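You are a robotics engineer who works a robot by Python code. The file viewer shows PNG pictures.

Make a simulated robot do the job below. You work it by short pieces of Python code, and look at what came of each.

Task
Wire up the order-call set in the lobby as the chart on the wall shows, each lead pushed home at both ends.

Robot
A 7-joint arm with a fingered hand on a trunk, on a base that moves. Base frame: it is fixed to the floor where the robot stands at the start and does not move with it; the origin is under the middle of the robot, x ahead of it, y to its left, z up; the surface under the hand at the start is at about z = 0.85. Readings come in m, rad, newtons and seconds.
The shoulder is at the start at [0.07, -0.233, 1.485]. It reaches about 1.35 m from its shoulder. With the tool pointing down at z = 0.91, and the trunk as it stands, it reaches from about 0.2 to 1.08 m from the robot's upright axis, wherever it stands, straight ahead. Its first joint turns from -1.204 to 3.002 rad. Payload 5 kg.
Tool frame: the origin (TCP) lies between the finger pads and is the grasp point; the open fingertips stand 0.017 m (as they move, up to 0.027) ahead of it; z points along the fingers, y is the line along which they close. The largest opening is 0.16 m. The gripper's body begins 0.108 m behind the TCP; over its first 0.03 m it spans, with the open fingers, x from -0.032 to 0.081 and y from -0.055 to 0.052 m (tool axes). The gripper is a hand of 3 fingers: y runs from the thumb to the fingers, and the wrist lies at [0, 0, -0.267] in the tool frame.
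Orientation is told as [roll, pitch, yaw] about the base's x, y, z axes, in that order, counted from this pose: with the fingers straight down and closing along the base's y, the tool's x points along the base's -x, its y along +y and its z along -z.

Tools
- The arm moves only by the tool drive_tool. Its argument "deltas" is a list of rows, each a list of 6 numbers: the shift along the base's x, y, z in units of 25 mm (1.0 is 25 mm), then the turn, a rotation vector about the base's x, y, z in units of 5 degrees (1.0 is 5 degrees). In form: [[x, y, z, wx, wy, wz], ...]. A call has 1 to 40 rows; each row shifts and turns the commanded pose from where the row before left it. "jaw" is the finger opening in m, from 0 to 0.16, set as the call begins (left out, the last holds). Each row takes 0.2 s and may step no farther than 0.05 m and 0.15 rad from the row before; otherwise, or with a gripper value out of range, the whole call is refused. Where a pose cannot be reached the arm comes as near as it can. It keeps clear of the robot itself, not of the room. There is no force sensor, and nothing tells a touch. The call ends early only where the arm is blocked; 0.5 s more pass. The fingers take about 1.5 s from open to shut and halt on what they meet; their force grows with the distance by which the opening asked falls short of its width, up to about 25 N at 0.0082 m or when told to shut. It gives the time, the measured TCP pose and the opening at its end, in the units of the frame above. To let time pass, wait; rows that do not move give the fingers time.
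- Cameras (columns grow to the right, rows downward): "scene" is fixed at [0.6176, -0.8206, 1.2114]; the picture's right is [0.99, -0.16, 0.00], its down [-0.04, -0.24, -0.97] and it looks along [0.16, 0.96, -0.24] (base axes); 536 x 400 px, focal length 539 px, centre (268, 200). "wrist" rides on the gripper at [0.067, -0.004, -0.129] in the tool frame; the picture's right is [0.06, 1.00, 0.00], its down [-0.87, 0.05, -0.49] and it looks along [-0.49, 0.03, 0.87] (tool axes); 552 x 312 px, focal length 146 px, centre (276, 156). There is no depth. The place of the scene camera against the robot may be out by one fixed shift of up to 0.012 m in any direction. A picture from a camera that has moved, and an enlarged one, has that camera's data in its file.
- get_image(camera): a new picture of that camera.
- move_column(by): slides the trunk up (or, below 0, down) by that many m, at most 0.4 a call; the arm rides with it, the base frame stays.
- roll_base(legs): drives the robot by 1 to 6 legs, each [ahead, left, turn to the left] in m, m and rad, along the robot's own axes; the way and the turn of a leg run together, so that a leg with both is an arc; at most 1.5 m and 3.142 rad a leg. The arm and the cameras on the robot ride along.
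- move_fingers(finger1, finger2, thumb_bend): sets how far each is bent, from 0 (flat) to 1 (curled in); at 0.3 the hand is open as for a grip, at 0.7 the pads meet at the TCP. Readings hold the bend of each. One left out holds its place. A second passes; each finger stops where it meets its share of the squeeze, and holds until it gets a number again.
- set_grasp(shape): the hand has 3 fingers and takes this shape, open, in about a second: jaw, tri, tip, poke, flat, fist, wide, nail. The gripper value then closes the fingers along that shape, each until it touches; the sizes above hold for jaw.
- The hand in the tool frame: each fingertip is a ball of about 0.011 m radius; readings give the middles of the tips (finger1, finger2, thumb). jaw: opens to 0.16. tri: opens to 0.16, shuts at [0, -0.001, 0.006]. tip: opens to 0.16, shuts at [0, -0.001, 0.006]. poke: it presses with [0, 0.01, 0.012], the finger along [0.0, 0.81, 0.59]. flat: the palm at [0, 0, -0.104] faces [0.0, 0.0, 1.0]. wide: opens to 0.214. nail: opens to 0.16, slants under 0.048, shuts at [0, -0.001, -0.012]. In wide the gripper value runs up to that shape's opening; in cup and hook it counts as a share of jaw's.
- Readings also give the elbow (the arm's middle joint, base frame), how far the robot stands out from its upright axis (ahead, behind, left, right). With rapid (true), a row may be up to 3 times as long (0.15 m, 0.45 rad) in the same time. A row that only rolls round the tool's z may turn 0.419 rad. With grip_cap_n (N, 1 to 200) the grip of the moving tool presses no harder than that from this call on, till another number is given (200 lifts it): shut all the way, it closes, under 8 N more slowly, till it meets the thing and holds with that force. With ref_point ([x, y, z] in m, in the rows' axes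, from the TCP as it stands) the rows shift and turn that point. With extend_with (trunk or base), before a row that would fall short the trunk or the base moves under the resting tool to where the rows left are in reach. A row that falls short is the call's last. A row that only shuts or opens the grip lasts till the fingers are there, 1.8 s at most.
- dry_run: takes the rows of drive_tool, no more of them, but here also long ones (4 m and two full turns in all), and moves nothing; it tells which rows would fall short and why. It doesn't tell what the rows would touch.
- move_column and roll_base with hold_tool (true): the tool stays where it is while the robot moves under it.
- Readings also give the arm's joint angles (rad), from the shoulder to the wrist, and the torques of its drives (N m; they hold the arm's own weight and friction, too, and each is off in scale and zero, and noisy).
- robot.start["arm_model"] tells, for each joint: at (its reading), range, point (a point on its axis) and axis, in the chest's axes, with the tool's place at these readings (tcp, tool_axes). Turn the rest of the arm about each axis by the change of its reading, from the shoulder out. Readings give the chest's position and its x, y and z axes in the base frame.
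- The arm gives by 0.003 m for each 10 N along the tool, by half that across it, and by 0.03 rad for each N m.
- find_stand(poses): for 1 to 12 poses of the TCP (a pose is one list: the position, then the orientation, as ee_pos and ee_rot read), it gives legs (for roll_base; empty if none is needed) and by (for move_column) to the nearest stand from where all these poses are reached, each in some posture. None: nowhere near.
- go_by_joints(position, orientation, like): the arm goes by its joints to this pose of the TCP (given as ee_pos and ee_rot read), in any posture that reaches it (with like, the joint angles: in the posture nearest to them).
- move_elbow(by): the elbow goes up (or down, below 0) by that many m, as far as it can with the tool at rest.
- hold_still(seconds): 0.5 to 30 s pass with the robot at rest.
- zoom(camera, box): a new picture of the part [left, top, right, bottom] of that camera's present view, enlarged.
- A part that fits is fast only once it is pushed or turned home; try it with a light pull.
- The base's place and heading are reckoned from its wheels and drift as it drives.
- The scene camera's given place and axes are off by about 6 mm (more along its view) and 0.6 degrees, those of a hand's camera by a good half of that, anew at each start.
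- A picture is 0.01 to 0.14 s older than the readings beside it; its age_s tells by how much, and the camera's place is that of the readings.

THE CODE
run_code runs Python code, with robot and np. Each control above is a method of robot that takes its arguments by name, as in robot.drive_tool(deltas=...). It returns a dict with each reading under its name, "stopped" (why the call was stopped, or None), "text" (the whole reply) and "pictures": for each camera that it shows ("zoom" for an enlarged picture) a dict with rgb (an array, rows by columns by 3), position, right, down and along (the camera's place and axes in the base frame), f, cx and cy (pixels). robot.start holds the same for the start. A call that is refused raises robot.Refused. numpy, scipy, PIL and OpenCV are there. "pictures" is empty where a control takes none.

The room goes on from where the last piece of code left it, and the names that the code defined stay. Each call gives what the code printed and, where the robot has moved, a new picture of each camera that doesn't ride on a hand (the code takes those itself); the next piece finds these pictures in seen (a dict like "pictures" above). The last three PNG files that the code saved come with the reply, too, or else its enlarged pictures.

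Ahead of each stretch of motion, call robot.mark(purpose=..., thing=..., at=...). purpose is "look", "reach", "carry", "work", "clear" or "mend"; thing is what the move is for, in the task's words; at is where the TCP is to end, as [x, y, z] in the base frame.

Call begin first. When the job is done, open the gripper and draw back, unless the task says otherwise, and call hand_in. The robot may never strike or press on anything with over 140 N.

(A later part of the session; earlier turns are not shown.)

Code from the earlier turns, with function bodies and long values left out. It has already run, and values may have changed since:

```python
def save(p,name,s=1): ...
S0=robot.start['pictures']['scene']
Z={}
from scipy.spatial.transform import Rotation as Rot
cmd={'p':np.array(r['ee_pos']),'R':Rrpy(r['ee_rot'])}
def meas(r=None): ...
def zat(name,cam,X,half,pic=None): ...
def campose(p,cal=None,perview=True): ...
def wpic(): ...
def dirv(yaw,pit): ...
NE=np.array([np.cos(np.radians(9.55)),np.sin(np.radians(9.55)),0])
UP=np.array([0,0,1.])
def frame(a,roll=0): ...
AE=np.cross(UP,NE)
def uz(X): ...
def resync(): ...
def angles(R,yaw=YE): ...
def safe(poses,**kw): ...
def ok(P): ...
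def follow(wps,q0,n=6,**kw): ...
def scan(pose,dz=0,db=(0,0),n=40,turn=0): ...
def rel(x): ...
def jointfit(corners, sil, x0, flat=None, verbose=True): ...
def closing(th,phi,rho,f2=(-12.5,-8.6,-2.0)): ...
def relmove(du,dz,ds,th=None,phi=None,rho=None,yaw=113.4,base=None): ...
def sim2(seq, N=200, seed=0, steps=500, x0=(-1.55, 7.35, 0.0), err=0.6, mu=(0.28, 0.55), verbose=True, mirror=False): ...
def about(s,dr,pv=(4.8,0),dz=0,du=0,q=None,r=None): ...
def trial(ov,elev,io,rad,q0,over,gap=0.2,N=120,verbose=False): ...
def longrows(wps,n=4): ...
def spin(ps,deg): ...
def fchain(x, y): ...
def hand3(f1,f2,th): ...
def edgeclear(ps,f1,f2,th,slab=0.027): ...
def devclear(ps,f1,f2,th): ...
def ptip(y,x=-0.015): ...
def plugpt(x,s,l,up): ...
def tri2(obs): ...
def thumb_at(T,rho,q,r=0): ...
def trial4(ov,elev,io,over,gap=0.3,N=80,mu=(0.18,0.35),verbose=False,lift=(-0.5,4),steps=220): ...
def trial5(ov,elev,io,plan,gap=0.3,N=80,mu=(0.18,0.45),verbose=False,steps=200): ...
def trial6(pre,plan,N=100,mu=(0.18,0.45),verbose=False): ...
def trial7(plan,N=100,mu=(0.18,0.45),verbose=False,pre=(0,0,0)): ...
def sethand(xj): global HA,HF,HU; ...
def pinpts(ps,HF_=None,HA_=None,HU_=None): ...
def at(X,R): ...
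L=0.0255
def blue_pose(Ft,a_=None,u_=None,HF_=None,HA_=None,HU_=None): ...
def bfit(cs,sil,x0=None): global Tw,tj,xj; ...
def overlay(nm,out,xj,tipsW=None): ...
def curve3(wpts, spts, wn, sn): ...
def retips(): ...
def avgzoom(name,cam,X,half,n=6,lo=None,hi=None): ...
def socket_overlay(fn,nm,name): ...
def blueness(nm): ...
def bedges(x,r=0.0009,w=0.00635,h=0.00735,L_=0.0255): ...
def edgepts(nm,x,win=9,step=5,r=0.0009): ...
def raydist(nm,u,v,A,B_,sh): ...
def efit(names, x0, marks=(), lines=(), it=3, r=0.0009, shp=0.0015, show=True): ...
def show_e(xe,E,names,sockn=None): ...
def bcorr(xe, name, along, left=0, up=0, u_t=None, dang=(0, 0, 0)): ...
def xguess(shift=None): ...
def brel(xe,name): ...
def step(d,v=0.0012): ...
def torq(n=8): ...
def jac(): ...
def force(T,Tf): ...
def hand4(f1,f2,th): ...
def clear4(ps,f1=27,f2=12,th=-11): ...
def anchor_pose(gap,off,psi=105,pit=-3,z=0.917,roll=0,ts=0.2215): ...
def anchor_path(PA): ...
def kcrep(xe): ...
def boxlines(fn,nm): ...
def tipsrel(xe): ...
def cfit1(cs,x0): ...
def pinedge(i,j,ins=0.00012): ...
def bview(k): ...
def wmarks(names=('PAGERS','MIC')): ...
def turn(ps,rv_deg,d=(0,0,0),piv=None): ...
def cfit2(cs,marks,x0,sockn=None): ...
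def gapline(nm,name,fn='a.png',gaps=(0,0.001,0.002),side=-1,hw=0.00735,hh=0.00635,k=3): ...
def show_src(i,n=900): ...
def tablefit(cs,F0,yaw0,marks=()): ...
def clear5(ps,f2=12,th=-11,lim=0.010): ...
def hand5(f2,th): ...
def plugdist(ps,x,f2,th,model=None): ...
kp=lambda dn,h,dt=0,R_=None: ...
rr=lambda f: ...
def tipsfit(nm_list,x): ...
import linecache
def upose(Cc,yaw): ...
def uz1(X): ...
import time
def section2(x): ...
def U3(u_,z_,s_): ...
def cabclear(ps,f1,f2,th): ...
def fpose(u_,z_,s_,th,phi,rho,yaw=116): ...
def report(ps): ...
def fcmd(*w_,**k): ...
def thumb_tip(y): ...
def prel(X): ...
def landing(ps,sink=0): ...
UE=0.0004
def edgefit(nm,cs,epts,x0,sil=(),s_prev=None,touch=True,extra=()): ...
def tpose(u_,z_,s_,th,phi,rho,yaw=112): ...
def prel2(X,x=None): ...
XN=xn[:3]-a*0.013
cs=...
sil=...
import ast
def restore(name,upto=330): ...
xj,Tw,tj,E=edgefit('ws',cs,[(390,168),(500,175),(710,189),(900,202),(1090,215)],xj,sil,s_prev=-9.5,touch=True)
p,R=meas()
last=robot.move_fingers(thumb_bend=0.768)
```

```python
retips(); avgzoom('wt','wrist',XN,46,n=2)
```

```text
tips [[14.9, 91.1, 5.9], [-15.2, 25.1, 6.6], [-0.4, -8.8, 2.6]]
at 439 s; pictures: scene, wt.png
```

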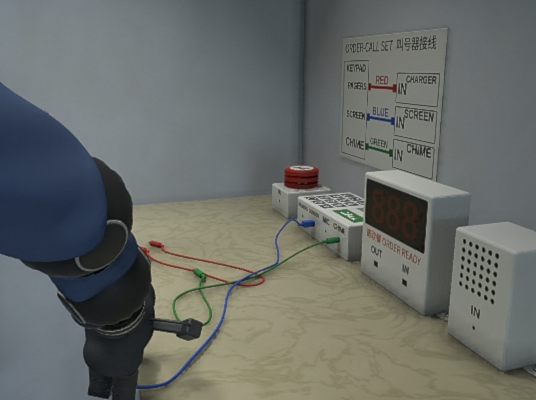

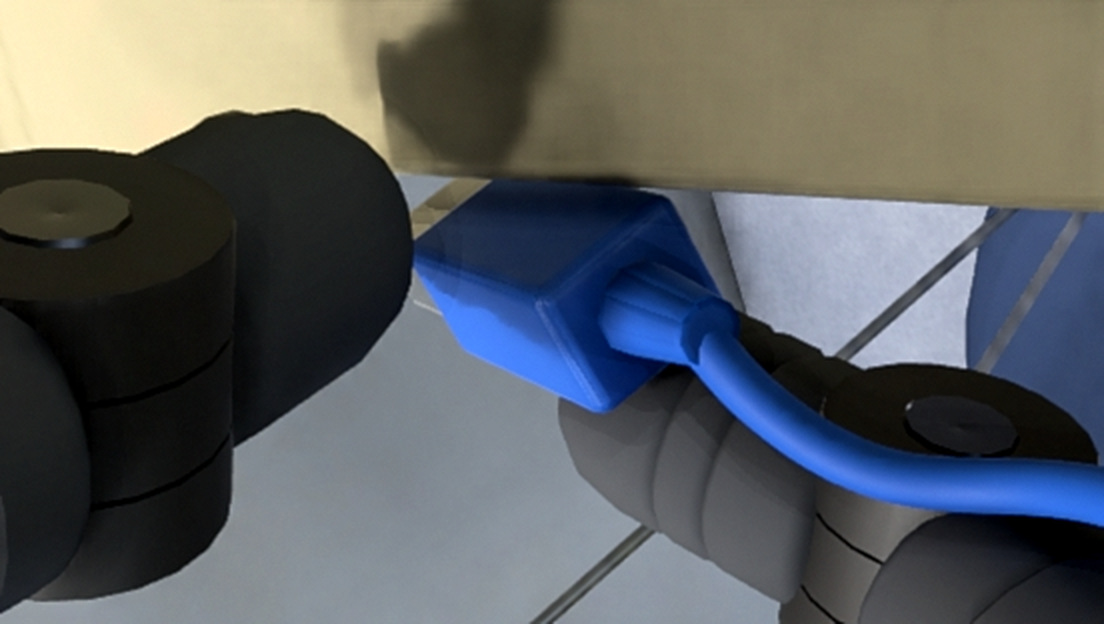

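```python
FF=np.array([-0.015,0.026,0.006]); TT=np.array([0,-0.0088,0.0036])
cs=[('wt',L,-1,1,540,300),('wt',L,1,1,600,412),('wt',0,1,1,464,348),('wt',L,-1,-1,667,197),('wt',0,-1,1,412,250),('wt',L,1,-1,722,298)]
sil=[('wt',2,u,v) for u,v in[(297,109),(357,138),(397,184),(412,245),(404,302)]]+[('wt',1,u,v) for u,v in[(559,405),(576,468),(618,511)]]
x0=xj.copy(); x0[3:6]=np.radians([100,-10,0]); x0[:3]+=NE*0.005
xj,Tw,tj,E=edgefit('wt',cs,[(402,173),(480,178),(710,191),(900,201),(1090,212)],x0,sil,s_prev=None,touch=False); show_e(xj[:9],E,['wt'])
zat('st','scene',XN,60,S0)
save(wpic(),'wfull.png',2)
```

```text
rms 0.45 n 77 ang [ 99.5 -12.2 -10.5] shift [-1.5 -0.2  0.6] tips [[-15.3, 27.0, 5.1], [-0.4, -8.7, 2.8]] lowest -6.4
f2 uz [-23.4  -3.4 -28.9] left/up/behind [13.1 -0.9 21.2]
th uz [  3.6  20.5 -14.3] left/up/behind [-18.2  20.1  12. ]
chi -44 gap -3.8 | xi 47 gap 5.8 | iota 33.9
  s 0 [[-15.6, -12.8, -9.3], [-3.1, -10.6, -8.8], [-5.8, 3.6, -5.7]] (BL,BR,TR)
  s 0.013 [[-15.6, -10.1, -22.0], [-3.1, -7.8, -21.5], [-5.8, 6.3, -18.4]] (BL,BR,TR)
  s 0.0255 [[-15.6, -7.4, -34.2], [-3.1, -5.2, -33.7], [-5.8, 9.0, -30.6]] (BL,BR,TR)
at 439 s; pictures: a.png, st.png, wfull.png
```

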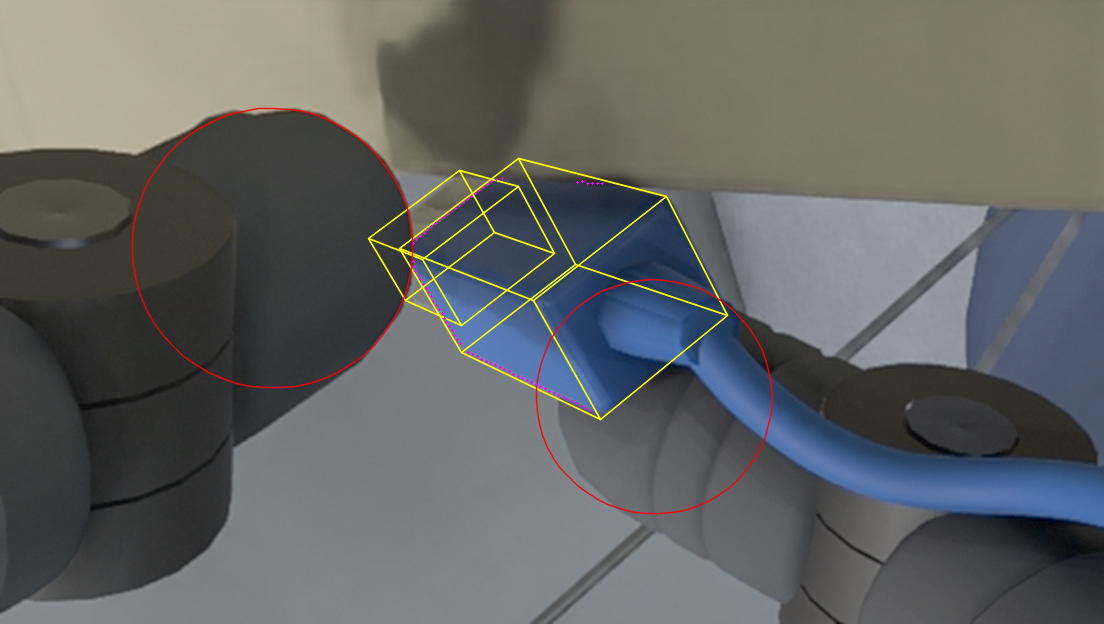

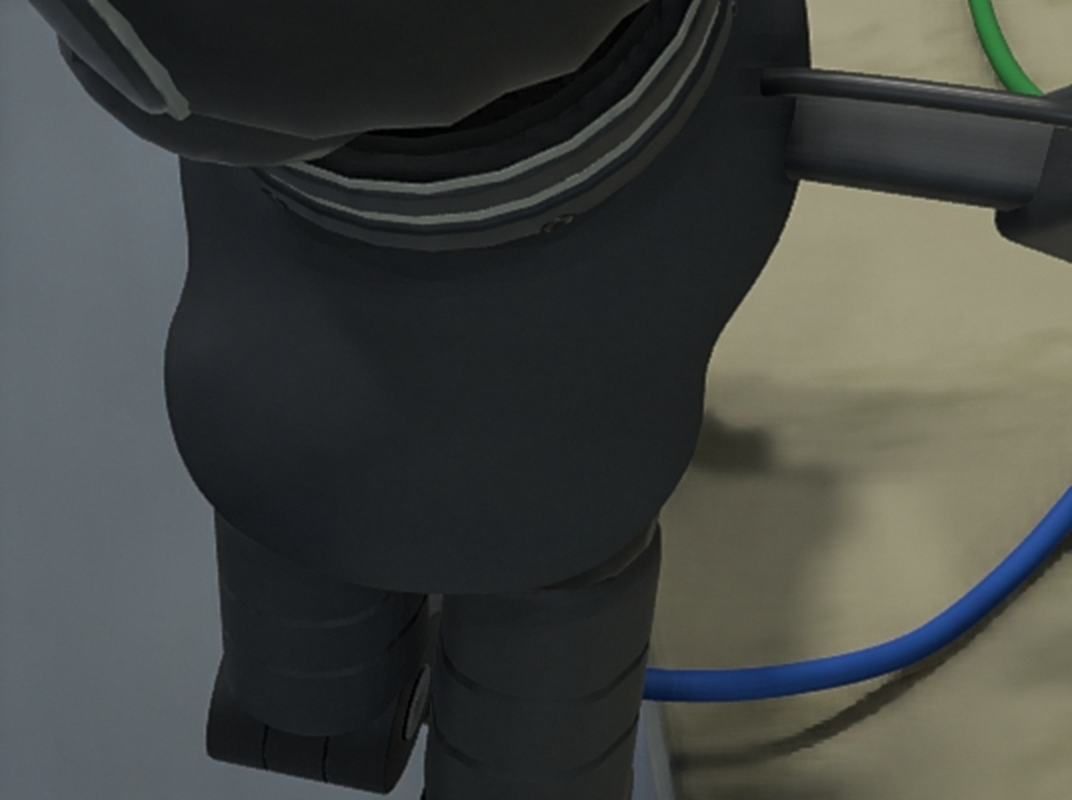

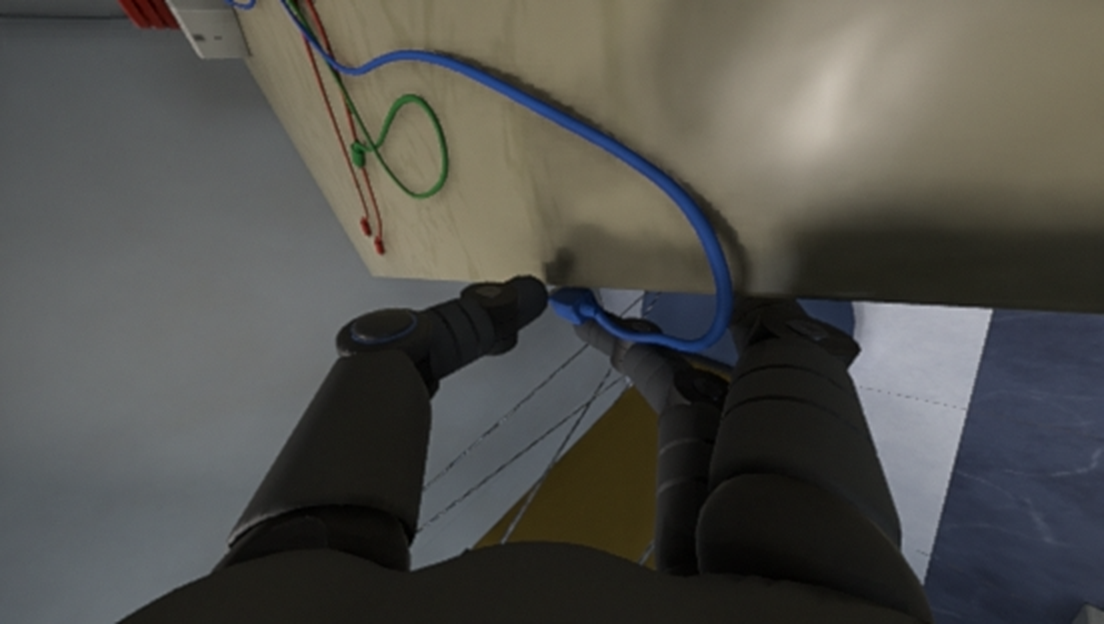

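```python
p,R=meas(); o_,_=campose(Z['wt']); o_=o_+xj[6:9]; print('cam',uz(o_))
for k in (0,0.02,0.04,0.06,0.08):
    x=xj[:9].copy(); cc=x[:3]-dirv(x[3],x[4])*0.013; x[:3]+=(o_-cc)*k
    a=dirv(x[3],x[4]); n,u=frame(a,x[5])
    f,t=prel2(Tw[0],x),prel2(Tw[1],x)
    print(k,'f2',f,'gap %.1f'%(np.hypot(f[0]-6.35,max(0,abs(f[1])-7.35))-10.5),'th',t,'gap %.1f'%(np.linalg.norm([max(0,-t[0]-6.35),max(0,t[1]-7.35),min(0,t[2])])-11.6),'BR',[uz(x[:3]-a*s_-n*0.00635-u*0.00735).tolist() for s_ in(0,L)],'TR',[uz(x[:3]-a*s_-n*0.00635+u*0.00735).tolist() for s_ in(0,L)])
avgzoom('wu','wrist',XN+(AE*-3-UP*3)/1000,26,n=6,lo=0,hi=120)
print(robot.dry_run(deltas=[[0]*6])['text'])
```

```text
cam [  47.1   86.8 -137.8]
0 f2 [13.1 -0.9 21.2] gap -3.8 th [-18.2  20.1  12. ] gap 5.8 BR [[-3.1, -10.6, -8.8], [-3.1, -5.2, -33.7]] TR [[-5.8, 3.6, -5.7], [-5.8, 9.0, -30.6]]
0.02 f2 [14.4 -1.9 18.5] gap -2.4 th [-16.9  19.1   9.3] gap 4.2 BR [[-1.9, -8.8, -11.1], [-1.9, -3.4, -36.1]] TR [[-4.6, 5.3, -8.1], [-4.6, 10.7, -33.0]]
0.04 f2 [15.8 -2.9 15.8] gap -1.0 th [-15.5  18.1   6.7] gap 2.5 BR [[-0.8, -7.0, -13.5], [-0.8, -1.6, -38.4]] TR [[-3.5, 7.1, -10.4], [-3.5, 12.5, -35.3]]
0.06 f2 [17.2 -3.9 13.1] gap 0.3 th [-14.1  17.1   4. ] gap 0.9 BR [[0.4, -5.2, -15.8], [0.4, 0.2, -40.8]] TR [[-2.3, 8.9, -12.8], [-2.3, 14.3, -37.7]]
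0.08 f2 [18.5 -4.9 10.5] gap 1.7 th [-12.8  16.1   1.3] gap -0.7 BR [[1.5, -3.5, -18.2], [1.5, 1.9, -43.1]] TR [[-1.1, 10.6, -15.1], [-1.2, 16.1, -40.1]]
every row is in reach
fingertips at the last pose, as now bent (base frame): [[0.536, -0.24, 0.794], [0.526, -0.192, 0.847], [0.549, -0.176, 0.871]]
at 439 s; pictures: scene, wu.png
```

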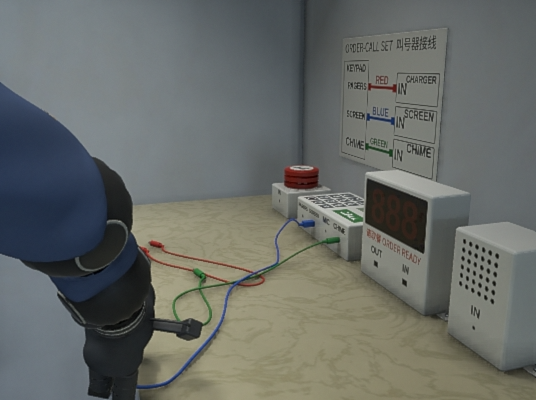

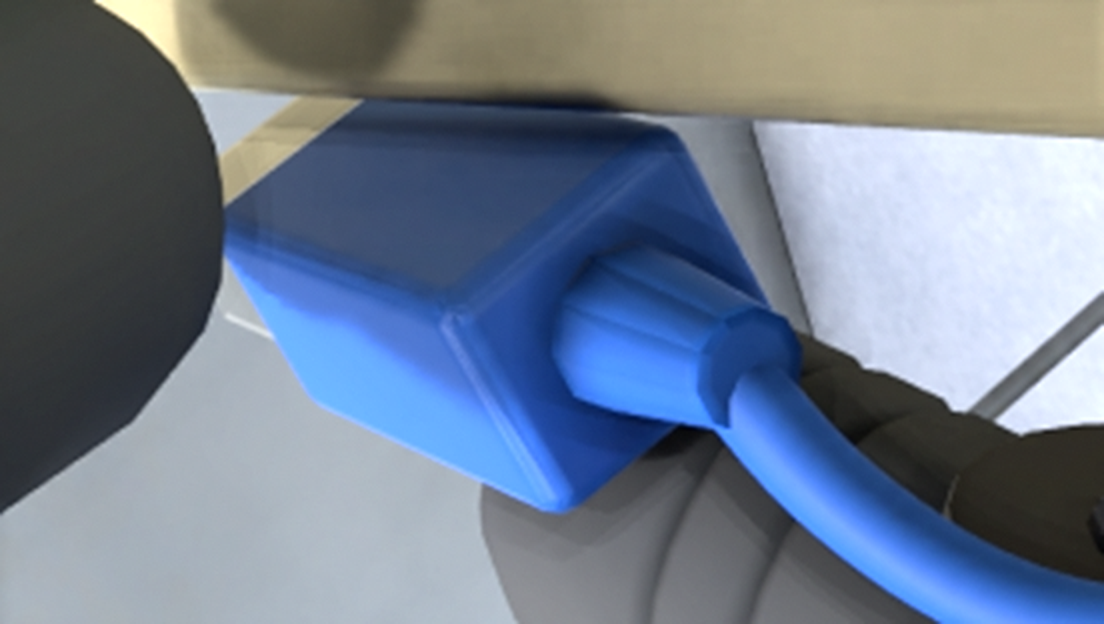

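```python
last=robot.move_fingers(finger2=0.64,thumb_bend=0.738); print(np.round(np.array(last['fingertips'])*1000,1).tolist(),last['bend'],last['clock'])
zat('wu1','wrist',XN,46)
time.sleep(2.0); retips()
avgzoom('wu','wrist',XN,46,n=2)
```

```text
[[15.2, 90.5, 5.4], [-15.4, 29.1, 6.6], [-0.1, -1.4, 0.5]] [0.3, 0.61, 0.76] 439.9
tips [[14.9, 91.1, 5.9], [-15.2, 22.2, 6.7], [-0.4, -4.8, 1.6]]
at 441 s; pictures: scene, wu1.png, wu.png
```

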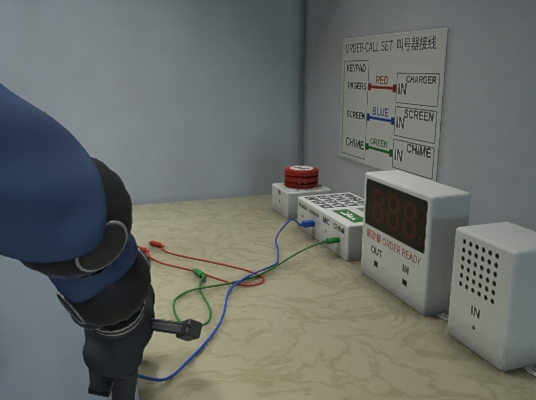

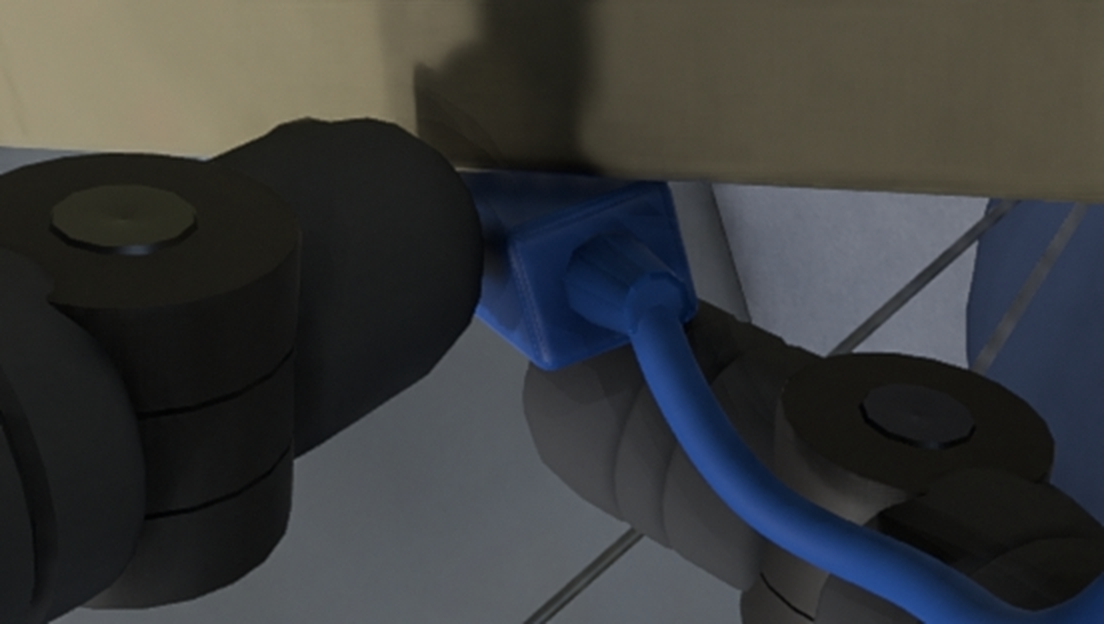

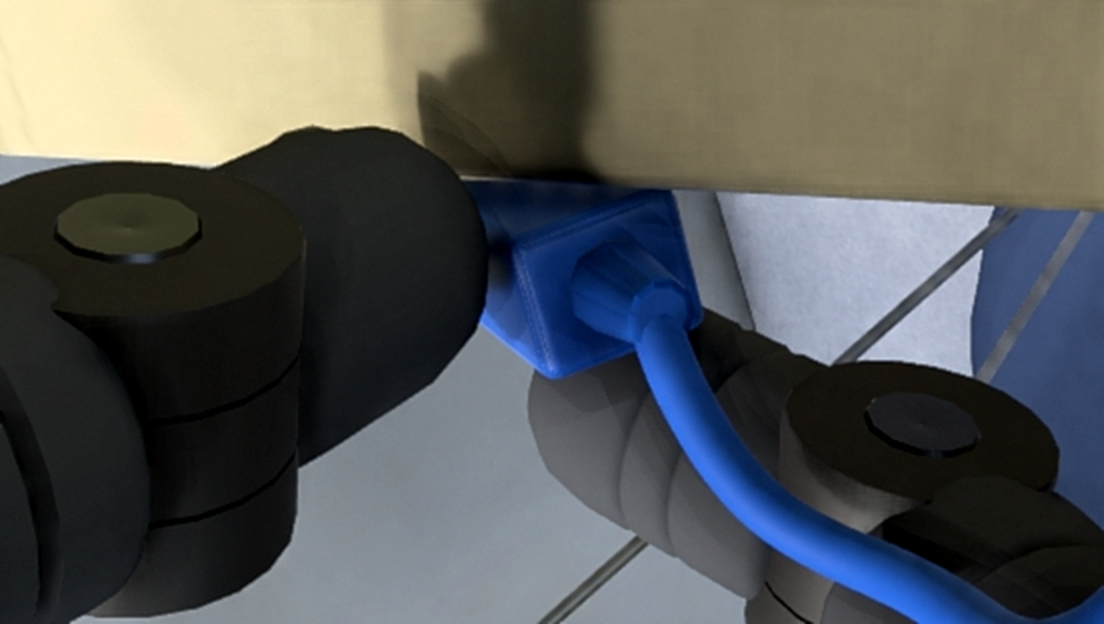

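```python
FF=np.array([-0.015,0.0228,0.0062]); TT=np.array([0,-0.004,0.002])
cs=[('wu',L,-1,1,517,238),('wu',L,1,1,552,378),('wu',L,-1,-1,670,190),('wu',L,1,-1,702,322)]
sil=[('wu',2,u,v) for u,v in[(372,127),(432,156),(472,201),(488,265),(479,322)]]+[('wu',1,u,v) for u,v in[(533,375),(528,405),(546,468),(588,510)]]
x0=xj.copy(); cc=x0[:3]-dirv(x0[3],x0[4])*0.013; x0[:3]+=(o_-cc)*0.05; x0[3:6]=np.radians([100,-10,8])
xj,Tw,tj,E=edgefit('wu',cs,[(10,155),(215,166),(470,180),(710,192),(900,202),(1090,213)],x0,sil,s_prev=None,touch=False); show_e(xj[:9],E,['wu'])
o_,_=campose(Z['wu']); o_=o_+xj[6:9]
for k in (-0.02,0,0.02,0.04,0.06):
    x=xj[:9].copy(); cc=x[:3]-dirv(x[3],x[4])*0.013; x[:3]+=(o_-cc)*k
    a=dirv(x[3],x[4]); n,u=frame(a,x[5])
    f,t=prel2(Tw[0],x),prel2(Tw[1],x); ee=[prel2(U3(0.4,0,s_),x) for s_ in(-15,-25,-35)]
    print(k,'f2',f,'gap %.1f'%(np.hypot(f[0]-6.35,max(0,abs(f[1])-7.35))-10.5),'th',t,'gap %.1f'%(np.linalg.norm([max(0,-t[0]-6.35),max(0,t[1]-7.35),min(0,t[2])])-11.6),'edge in plug frame',[q.tolist() for q in ee])
avgzoom('wu2','wrist',XN+(AE*-3-UP*3)/1000,26,n=6,lo=0,hi=110)
```

```text
rms 0.61 n 64 ang [104.5 -23.1   6.6] shift [-1.2 -0.2  0.3] tips [[-15.3, 24.5, 5.0], [-0.7, -2.3, 0.5]] lowest -10.5
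f2 uz [-22.3  -1.8 -27.1] left/up/behind [13.3 -1.9 19.6]
th uz [  0.9  17.2 -19.6] left/up/behind [-8.  20.3 21.9]
chi -38 gap -3.5 | xi 83 gap 1.5 | iota 46.2
  s 0 [[-17.3, -15.2, -11.1], [-4.7, -16.5, -10.6], [-3.5, -3.1, -4.7]] (BL,BR,TR)
  s 0.013 [[-16.3, -10.1, -23.0], [-3.7, -11.4, -22.5], [-2.5, 2.0, -16.6]] (BL,BR,TR)
  s 0.0255 [[-15.3, -5.2, -34.5], [-2.7, -6.5, -33.9], [-1.5, 6.9, -28.1]] (BL,BR,TR)
-0.02 f2 [12.5 -1.1 22.5] gap -4.3 th [-8.8 21.1 24.9] gap 2.4 edge in plug frame [[-10.3, 7.2, 13.9], [-9.9, 3.2, 23.1], [-9.5, -0.8, 32.2]]
0 f2 [13.3 -1.9 19.6] gap -3.5 th [-8.  20.3 21.9] gap 1.5 edge in plug frame [[-9.5, 6.4, 11.0], [-9.1, 2.4, 20.1], [-8.7, -1.6, 29.3]]
0.02 f2 [14.2 -2.7 16.6] gap -2.7 th [-7.1 19.5 19. ] gap 0.6 edge in plug frame [[-8.7, 5.6, 8.0], [-8.2, 1.6, 17.2], [-7.8, -2.4, 26.3]]
0.04 f2 [15.  -3.5 13.6] gap -1.8 th [-6.3 18.7 16. ] gap -0.2 edge in plug frame [[-7.8, 4.8, 5.0], [-7.4, 0.8, 14.2], [-7.0, -3.2, 23.4]]
0.06 f2 [15.8 -4.3 10.7] gap -1.0 th [-5.5 17.9 13. ] gap -1.1 edge in plug frame [[-7.0, 4.0, 2.1], [-6.6, 0.0, 11.2], [-6.2, -4.0, 20.4]]
at 441 s; pictures: a.png, wu2.png
```

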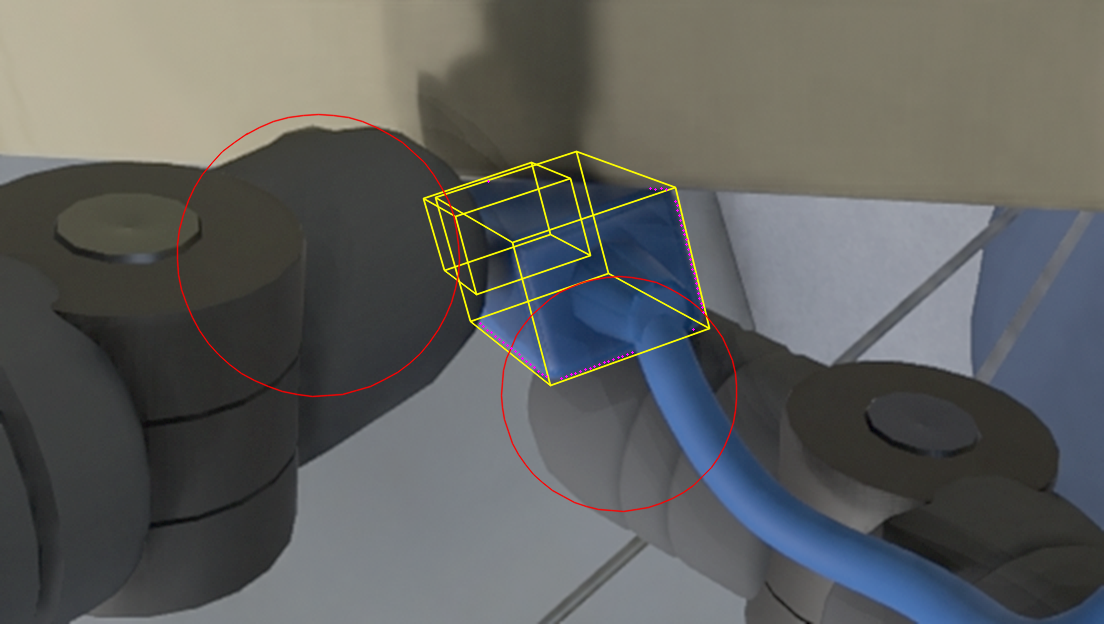

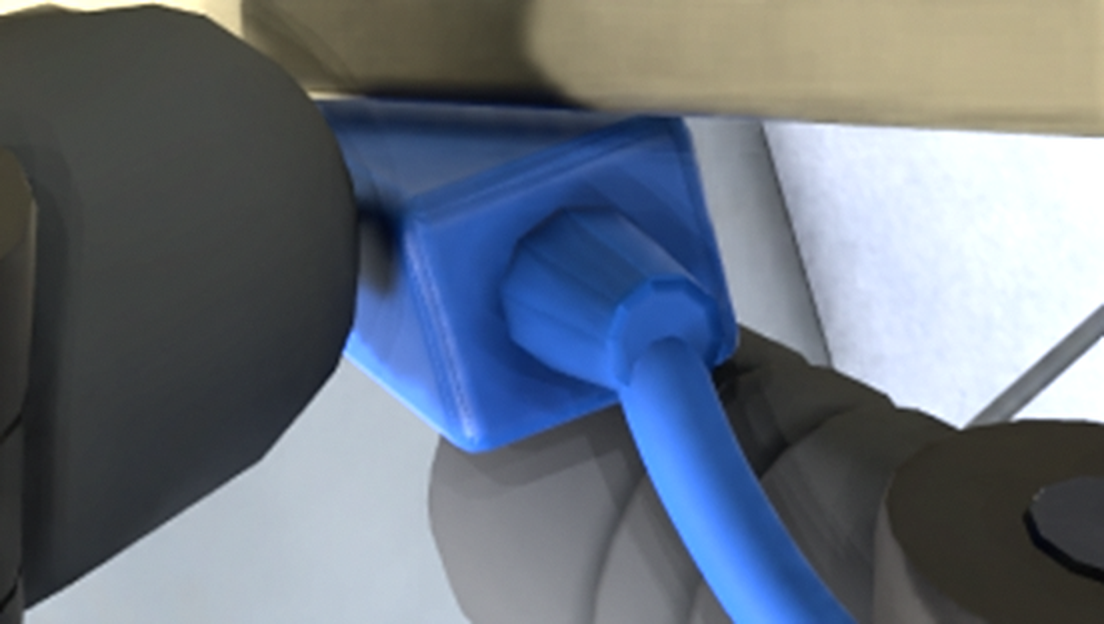

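```python
F2now=Tw[0].copy(); FF=np.array([-0.015,0.024,0.0055]); TT=np.array([0,-0.0028,0.001])
off=F2now-(cmd['p']+cmd['R']@FF); print('off',np.round(off*1000,1)); Rstart=cmd['R'].copy(); s2=uz(F2now)[2]
def arcpose(eps,Rr,unroll,ds=0):
    R=Rot.from_rotvec(AE*np.radians(unroll)).as_matrix()@Rstart
    return (U3(0.4-Rr*np.cos(np.radians(eps)),Rr*np.sin(np.radians(eps)),s2+ds)-R@FF,R)
for eps,un in [(-4.5,0),(10,7),(25,15),(40,23),(55,31),(68,38),(80,42)]:
    ps=arcpose(eps,21.6,un); print(eps,angles(ps[1],112).round(0),uz(ps[0]+ps[1]@FF),uz(ps[0]+ps[1]@TT),{k:float(v) for k,v in edgeclear((ps[0]-NE*UE,ps[1]),91,24,-3).items() if v<15})
print(ok([(q[0]-off,q[1]) for q in [arcpose(e_,21.6,(e_+4.5)*0.5) for e_ in range(0,81,8)]]))
```

```text
off [-1.7 -0.5 -0.4]
-4.5 [ 44.  43. -22.] [-21.1  -1.7 -27.1] [  2.4  17.1 -19.6] {'th1': 3.0, 'thN': 8.4, 'f1a': 11.4, 'f1b': 9.0, 'f1c': 6.6, 'f2a': 11.0, 'f2N': 14.1}
10 [ 45.  43. -15.] [-20.9   3.8 -27.1] [  4.8  19.5 -19.6] {'th1': 5.4, 'thN': 9.7, 'f1a': 13.6, 'f1b': 9.5, 'f1c': 7.5, 'f2a': 11.0}
25 [47. 42. -8.] [-19.2   9.1 -27.1] [  8.4  21.2 -19.6] {'th1': 7.0, 'thN': 10.1, 'f1b': 8.9, 'f1c': 8.2, 'f2a': 11.0}
40 [49. 42. -0.] [-16.1  13.9 -27.1] [ 12.9  22.  -19.6] {'th1': 7.8, 'thN': 9.9, 'f1b': 8.1, 'f1c': 8.1, 'f2a': 11.0, 'f2N': 14.2}
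55 [51. 42.  8.] [-12.   17.7 -27.1] [ 17.9  21.7 -19.6] {'th1': 7.6, 'thN': 8.9, 'f1b': 7.4, 'f1c': 7.4, 'f2a': 10.9, 'f2N': 12.6}
68 [52. 43. 15.] [ -7.7  20.  -27.1] [ 22.4  20.3 -19.6] {'th1': 6.4, 'thN': 7.1, 'f1b': 6.2, 'f1c': 6.7, 'f2a': 10.9, 'f2N': 11.3}
80 [53. 43. 19.] [ -3.4  21.3 -27.1] [ 26.7  19.5 -19.6] {'th1': 5.7, 'thN': 6.0, 'f1a': 14.9, 'f1b': 4.6, 'f1c': 5.8, 'f2a': 10.9, 'f2N': 9.7}
OK
at 441 s; pictures: scene
```

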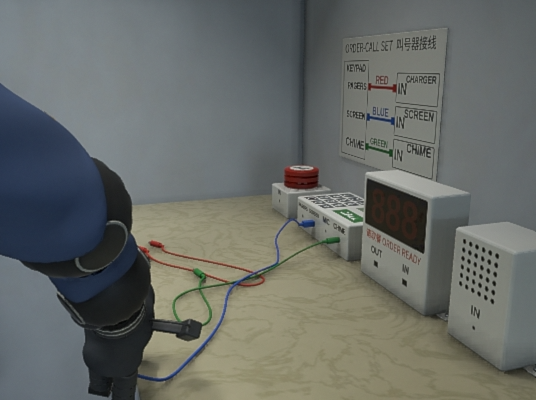

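```python
def arccmd(*a_,**k):
    q=arcpose(*a_,**k); return (q[0]-off,q[1])
PP=[arccmd(e_,r_,u_) for e_,r_,u_ in [(-4,22.0,0.2),(-2,21.6,1),(2,21.5,3),(7,21.5,5.5),(12,21.5,8),(17,21.5,10.5),(21,21.5,12.5),(23,21.5,13.5)]]
robot.mark(purpose='mend',thing='blue lead, second plug: roll it back over the edge onto its flat side',at=[float(v) for v in PP[-1][0]])
r=safe(PP); print(last['joint torques'])
XN=U3(-4,5,-25)
avgzoom('wv','wrist',XN,40,n=2); zat('sv','scene',XN+UP*0.006,40,S0)
```

```text
err mm [-3.2 -1.4 -1.3] deg [0.03 0.09 0.22]
[42.81, 8.83, 18.66, 2.32, 3.81, -0.03, 0.37]
at 443 s; pictures: scene, wv.png, sv.png
```

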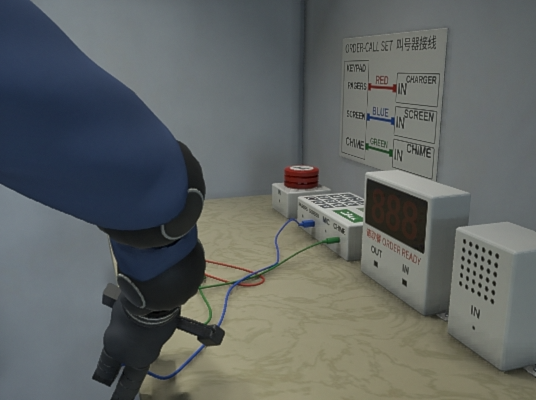

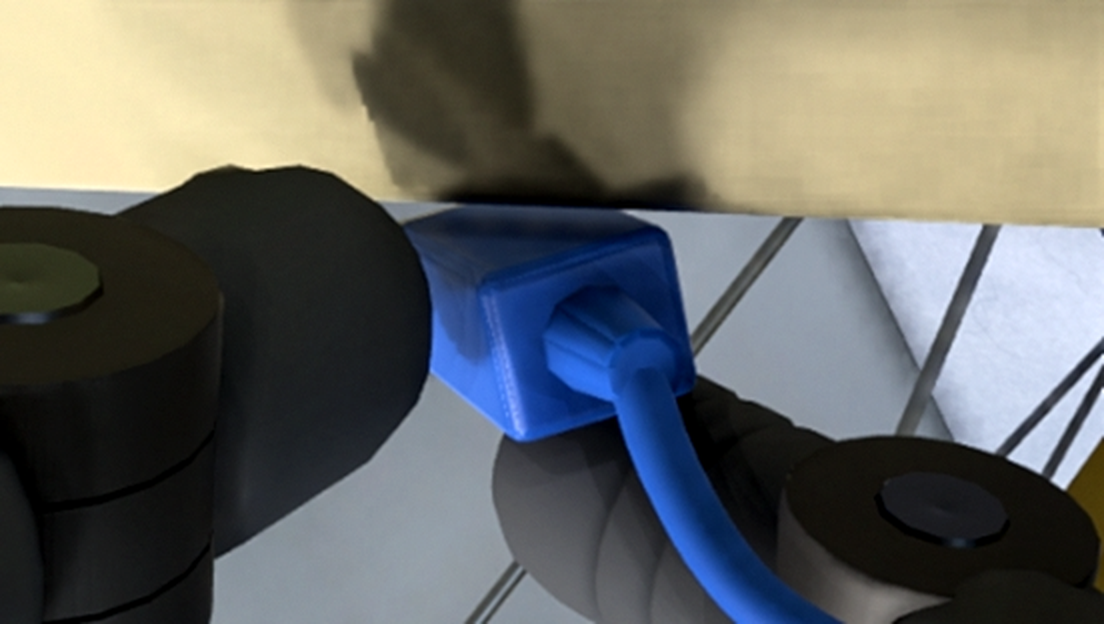

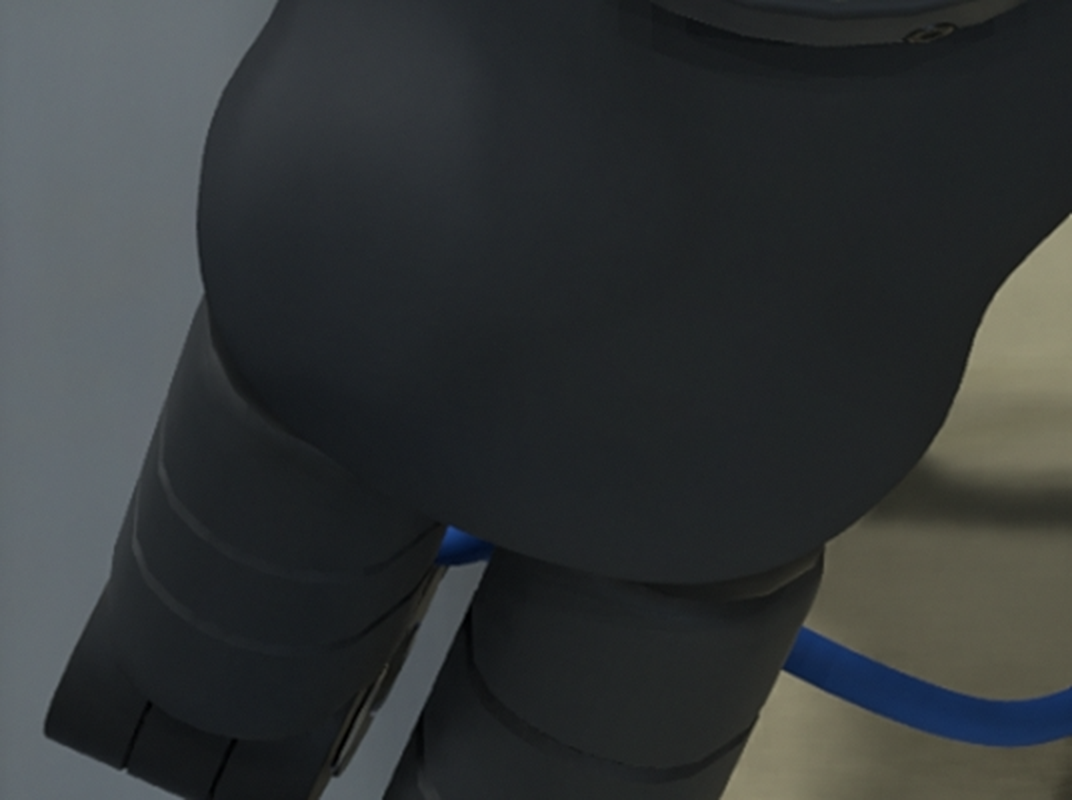

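```python
retips()
cs=[('wv',L,-1,1,484,284),('wv',L,1,1,520,440),('wv',L,-1,-1,666,229),('wv',L,1,-1,694,385),('wv',0,-1,1,403,226)]
sil=[('wv',2,u,v) for u,v in[(300,166),(368,197),(413,245),(432,320),(421,395)]]+[('wv',1,u,v) for u,v in[(503,440),(492,485),(510,555),(555,603)]]
x0=xj.copy(); cc=x0[:3]-dirv(x0[3],x0[4])*0.013; x0[:3]+=(o_-cc)*0.06+UP*0.008; x0[3:6]=np.radians([108,-22,20])
xj,Tw,tj,E=edgefit('wv',cs,[(10,187),(160,191),(400,201),(710,213),(900,221),(1090,228)],x0,sil,s_prev=None,touch=False); show_e(xj[:9],E,['wv'])
def depthscan(nm,ks=(-0.02,0,0.02,0.04,0.06)):
    global o_
    o_,_=campose(Z[nm]); o_=o_+xj[6:9]
    for k in ks:
        x=xj[:9].copy(); cc=x[:3]-dirv(x[3],x[4])*0.013; x[:3]+=(o_-cc)*k
        f,t=prel2(Tw[0],x),prel2(Tw[1],x); ee=[prel2(U3(0.4,0,s_),x) for s_ in(-15,-25,-35)]
        g=lambda v,r_:np.linalg.norm(np.maximum(np.abs(v-[0,0,12.75])-[6.35,7.35,12.75],0))-r_
        print(k,'f2',f,'gap %.1f'%g(f,10.5),'th',t,'gap %.1f'%g(t,11.6),'edge',[q.tolist() for q in ee])
depthscan('wv')
p,R=meas(); print({k:float(v) for k,v in edgeclear((p+xj[6:9]-NE*UE,R),91,25,-3).items() if v<12})
save(wpic(),'wfull.png',2)
```

```text
tips [[15.0, 91.2, 6.2], [-15.1, 23.3, 7.9], [-0.3, -4.7, 1.7]]
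rms 0.50 n 34 ang [110.2 -24.3  23. ] shift [-0.7 -0.1  0.4] tips [[-14.8, 24.2, 6.2], [0.1, -3.6, 1.2]] lowest -4.5
f2 uz [-21.7   7.3 -27.5] left/up/behind [14.1 -1.2 21.5]
th uz [  6.1  21.  -19.7] left/up/behind [-7.1 22.5 24.7]
chi -39 gap -2.8 | xi 87 gap 3.6 | iota 48.3
  s 0 [[-20.0, -9.5, -11.0], [-8.1, -14.0, -10.8], [-3.5, -1.7, -4.3]] (BL,BR,TR)
  s 0.013 [[-17.8, -4.1, -22.6], [-5.9, -8.6, -22.5], [-1.3, 3.7, -15.9]] (BL,BR,TR)
  s 0.0255 [[-15.7, 1.0, -33.8], [-3.8, -3.5, -33.7], [0.8, 8.8, -27.1]] (BL,BR,TR)
-0.02 f2 [13.2 -0.5 24.5] gap -3.7 th [-7.9 23.3 27.7] gap 4.6 edge [[-10.1, 5.9, 13.9], [-10.0, 1.5, 22.9], [-9.9, -3.0, 31.8]]
0 f2 [14.1 -1.2 21.5] gap -2.8 th [-7.1 22.5 24.7] gap 3.6 edge [[-9.3, 5.2, 10.9], [-9.2, 0.8, 19.9], [-9.1, -3.7, 28.8]]
0.02 f2 [14.9 -1.9 18.4] gap -1.9 th [-6.2 21.8 21.7] gap 2.9 edge [[-8.4, 4.5, 7.9], [-8.3, 0.1, 16.9], [-8.2, -4.4, 25.8]]
0.04 f2 [15.8 -2.6 15.4] gap -1.0 th [-5.4 21.1 18.7] gap 2.2 edge [[-7.6, 3.8, 4.9], [-7.5, -0.7, 13.9], [-7.4, -5.1, 22.8]]
0.06 f2 [16.6 -3.3 12.4] gap -0.2 th [-4.5 20.4 15.7] gap 1.4 edge [[-6.7, 3.1, 1.9], [-6.6, -1.4, 10.9], [-6.5, -5.8, 19.8]]
{'th1': 6.5, 'thN': 9.8, 'f1b': 10.7, 'f1c': 9.3}
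at 443 s; pictures: scene, a.png, wfull.png
```

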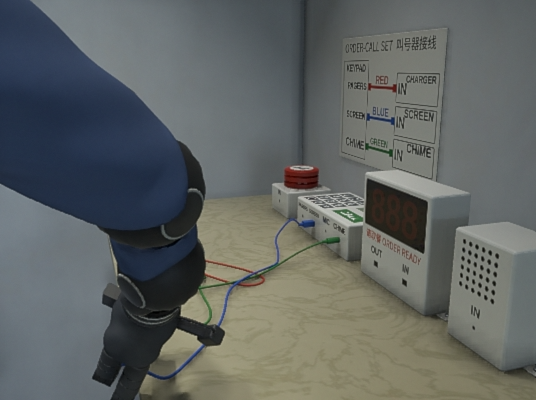

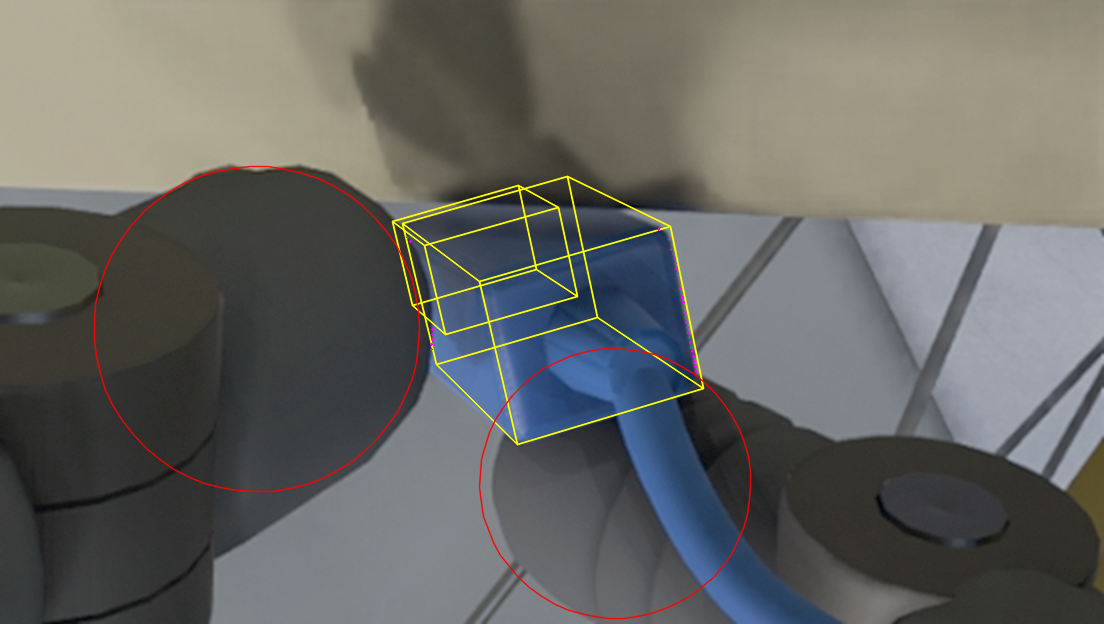

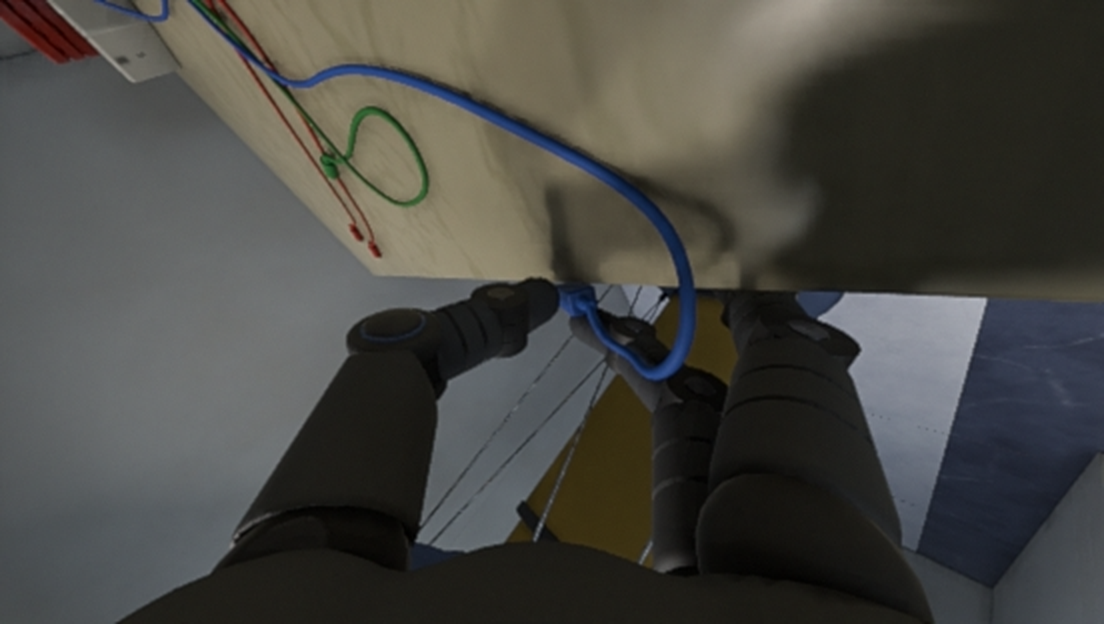

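```python
PP=[arccmd(e_,r_,u_) for e_,r_,u_ in [(25,21.6,14.7),(28.5,21.6,16.8),(32.5,21.7,19.1),(36.5,21.7,21.4),(39,21.7,22.9),(40,21.7,23.5)]]
robot.mark(purpose='mend',thing='blue lead, second plug: roll it back over the edge onto its flat side',at=[float(v) for v in PP[-1][0]])
r=safe(PP); print(last['joint torques'])
XN=U3(-2,7,-25)
avgzoom('ww','wrist',XN,40,n=2); zat('sw','scene',XN+UP*0.006,40,S0)
```

```text
err mm [-3.7 -0.9  0.4] deg [0.54 0.07 0.09]
[44.7, 7.79, 17.79, -0.18, 3.61, -0.36, 0.19]
at 444 s; pictures: scene, ww.png, sw.png
```

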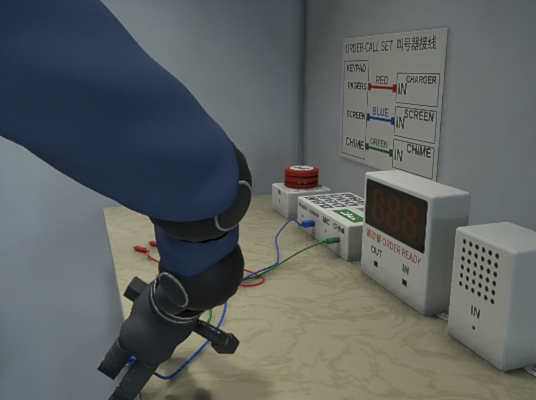

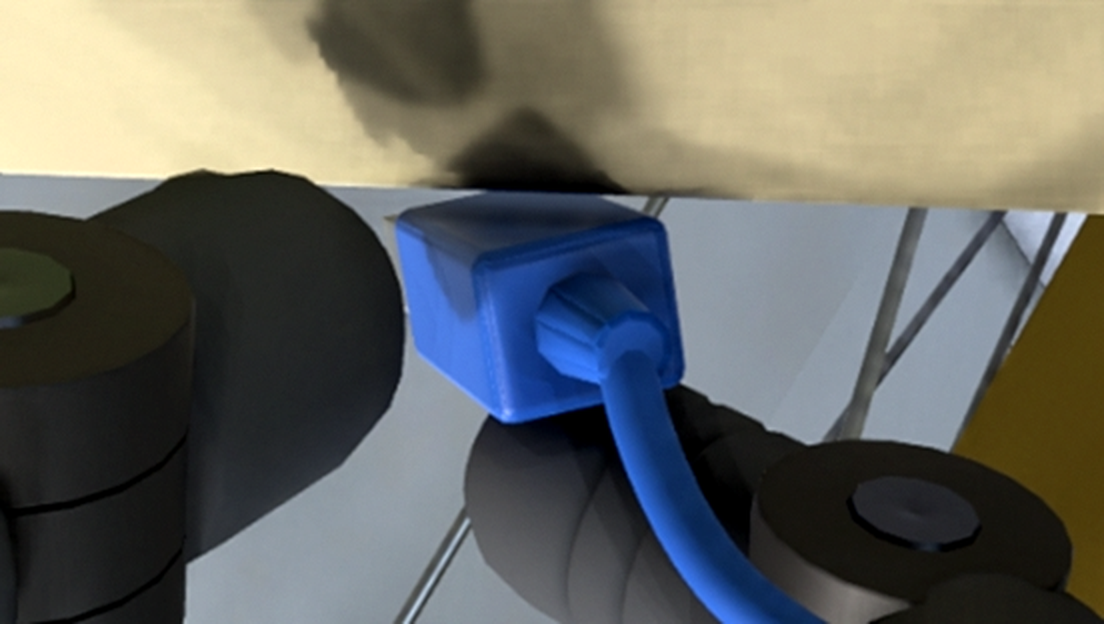

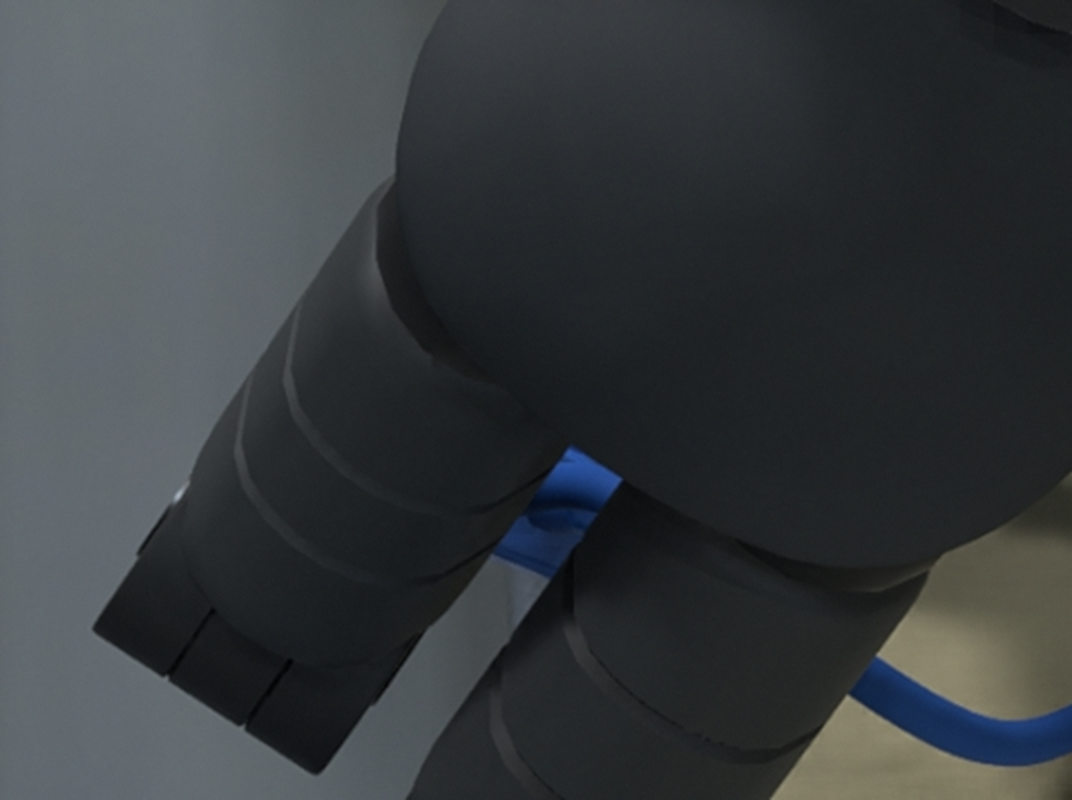

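```python
cs=[('ww',L,-1,1,476,260),('ww',L,1,1,506,422),('ww',L,-1,-1,662,219),('ww',L,1,-1,683,378),('ww',0,-1,1,397,217),('ww',0,1,1,416,352)]
sil=[('ww',2,u,v) for u,v in[(272,170),(342,202),(387,250),(405,325),(395,398)]]+[('ww',1,u,v) for u,v in[(478,432),(464,487),(482,555),(528,603)]]
x0=xj.copy(); cc=x0[:3]-dirv(x0[3],x0[4])*0.013; x0[:3]+=(o_-cc)*0.06+UP*0.003; x0[3:6]=np.radians([113,-20,37])
xj,Tw,tj,E=edgefit('ww',cs,[(10,174),(160,179),(330,185),(710,197),(900,205),(1080,212)],x0,sil,s_prev=None,touch=False); show_e(xj[:9],E,['ww','sw'])
depthscan('ww',(0,0.02,0.04,0.06,0.08))
```

```text
rms 0.51 n 76 ang [114.9 -20.4  37.5] shift [-1.1 -0.2  1.2] tips [[-14.5, 23.8, 8.4], [1.2, -4.0, 2.3]] lowest 0.4
f2 uz [-19.3  13.9 -25.1] left/up/behind [16.1 -1.8 16.3]
th uz [ 11.2  23.  -18.4] left/up/behind [-3.7 23.6 21. ]
chi -30 gap -0.8 | xi 99 gap 4.6 | iota 52.0
  s 0 [[-18.2, -1.5, -12.7], [-7.8, -8.8, -12.6], [-0.3, 2.2, -6.3]] (BL,BR,TR)
  s 0.013 [[-15.0, 3.0, -24.4], [-4.6, -4.2, -24.4], [3.0, 6.7, -18.1]] (BL,BR,TR)
  s 0.0255 [[-11.9, 7.4, -35.7], [-1.5, 0.1, -35.7], [6.1, 11.0, -29.4]] (BL,BR,TR)
0 f2 [16.1 -1.8 16.3] gap -0.7 th [-3.7 23.6 21. ] gap 4.7 edge [[-8.1, 2.4, 7.3], [-8.0, -1.9, 16.3], [-8.0, -6.2, 25.3]]
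0.02 f2 [16.8 -2.6 13.3] gap -0.0 th [-3.  22.7 18. ] gap 3.8 edge [[-7.4, 1.5, 4.3], [-7.3, -2.7, 13.3], [-7.3, -7.0, 22.4]]
0.04 f2 [17.5 -3.4 10.3] gap 0.7 th [-2.3 21.9 15.1] gap 2.9 edge [[-6.7, 0.7, 1.3], [-6.6, -3.6, 10.3], [-6.5, -7.9, 19.4]]
0.06 f2 [18.2 -4.3  7.3] gap 1.3 th [-1.6 21.1 12.1] gap 2.2 edge [[-5.9, -0.1, -1.7], [-5.9, -4.4, 7.3], [-5.8, -8.7, 16.4]]
0.08 f2 [18.9 -5.1  4.3] gap 2.0 th [-0.9 20.2  9.1] gap 1.2 edge [[-5.2, -1.0, -4.7], [-5.2, -5.3, 4.4], [-5.1, -9.5, 13.4]]
at 444 s; pictures: a.png, b.png
```

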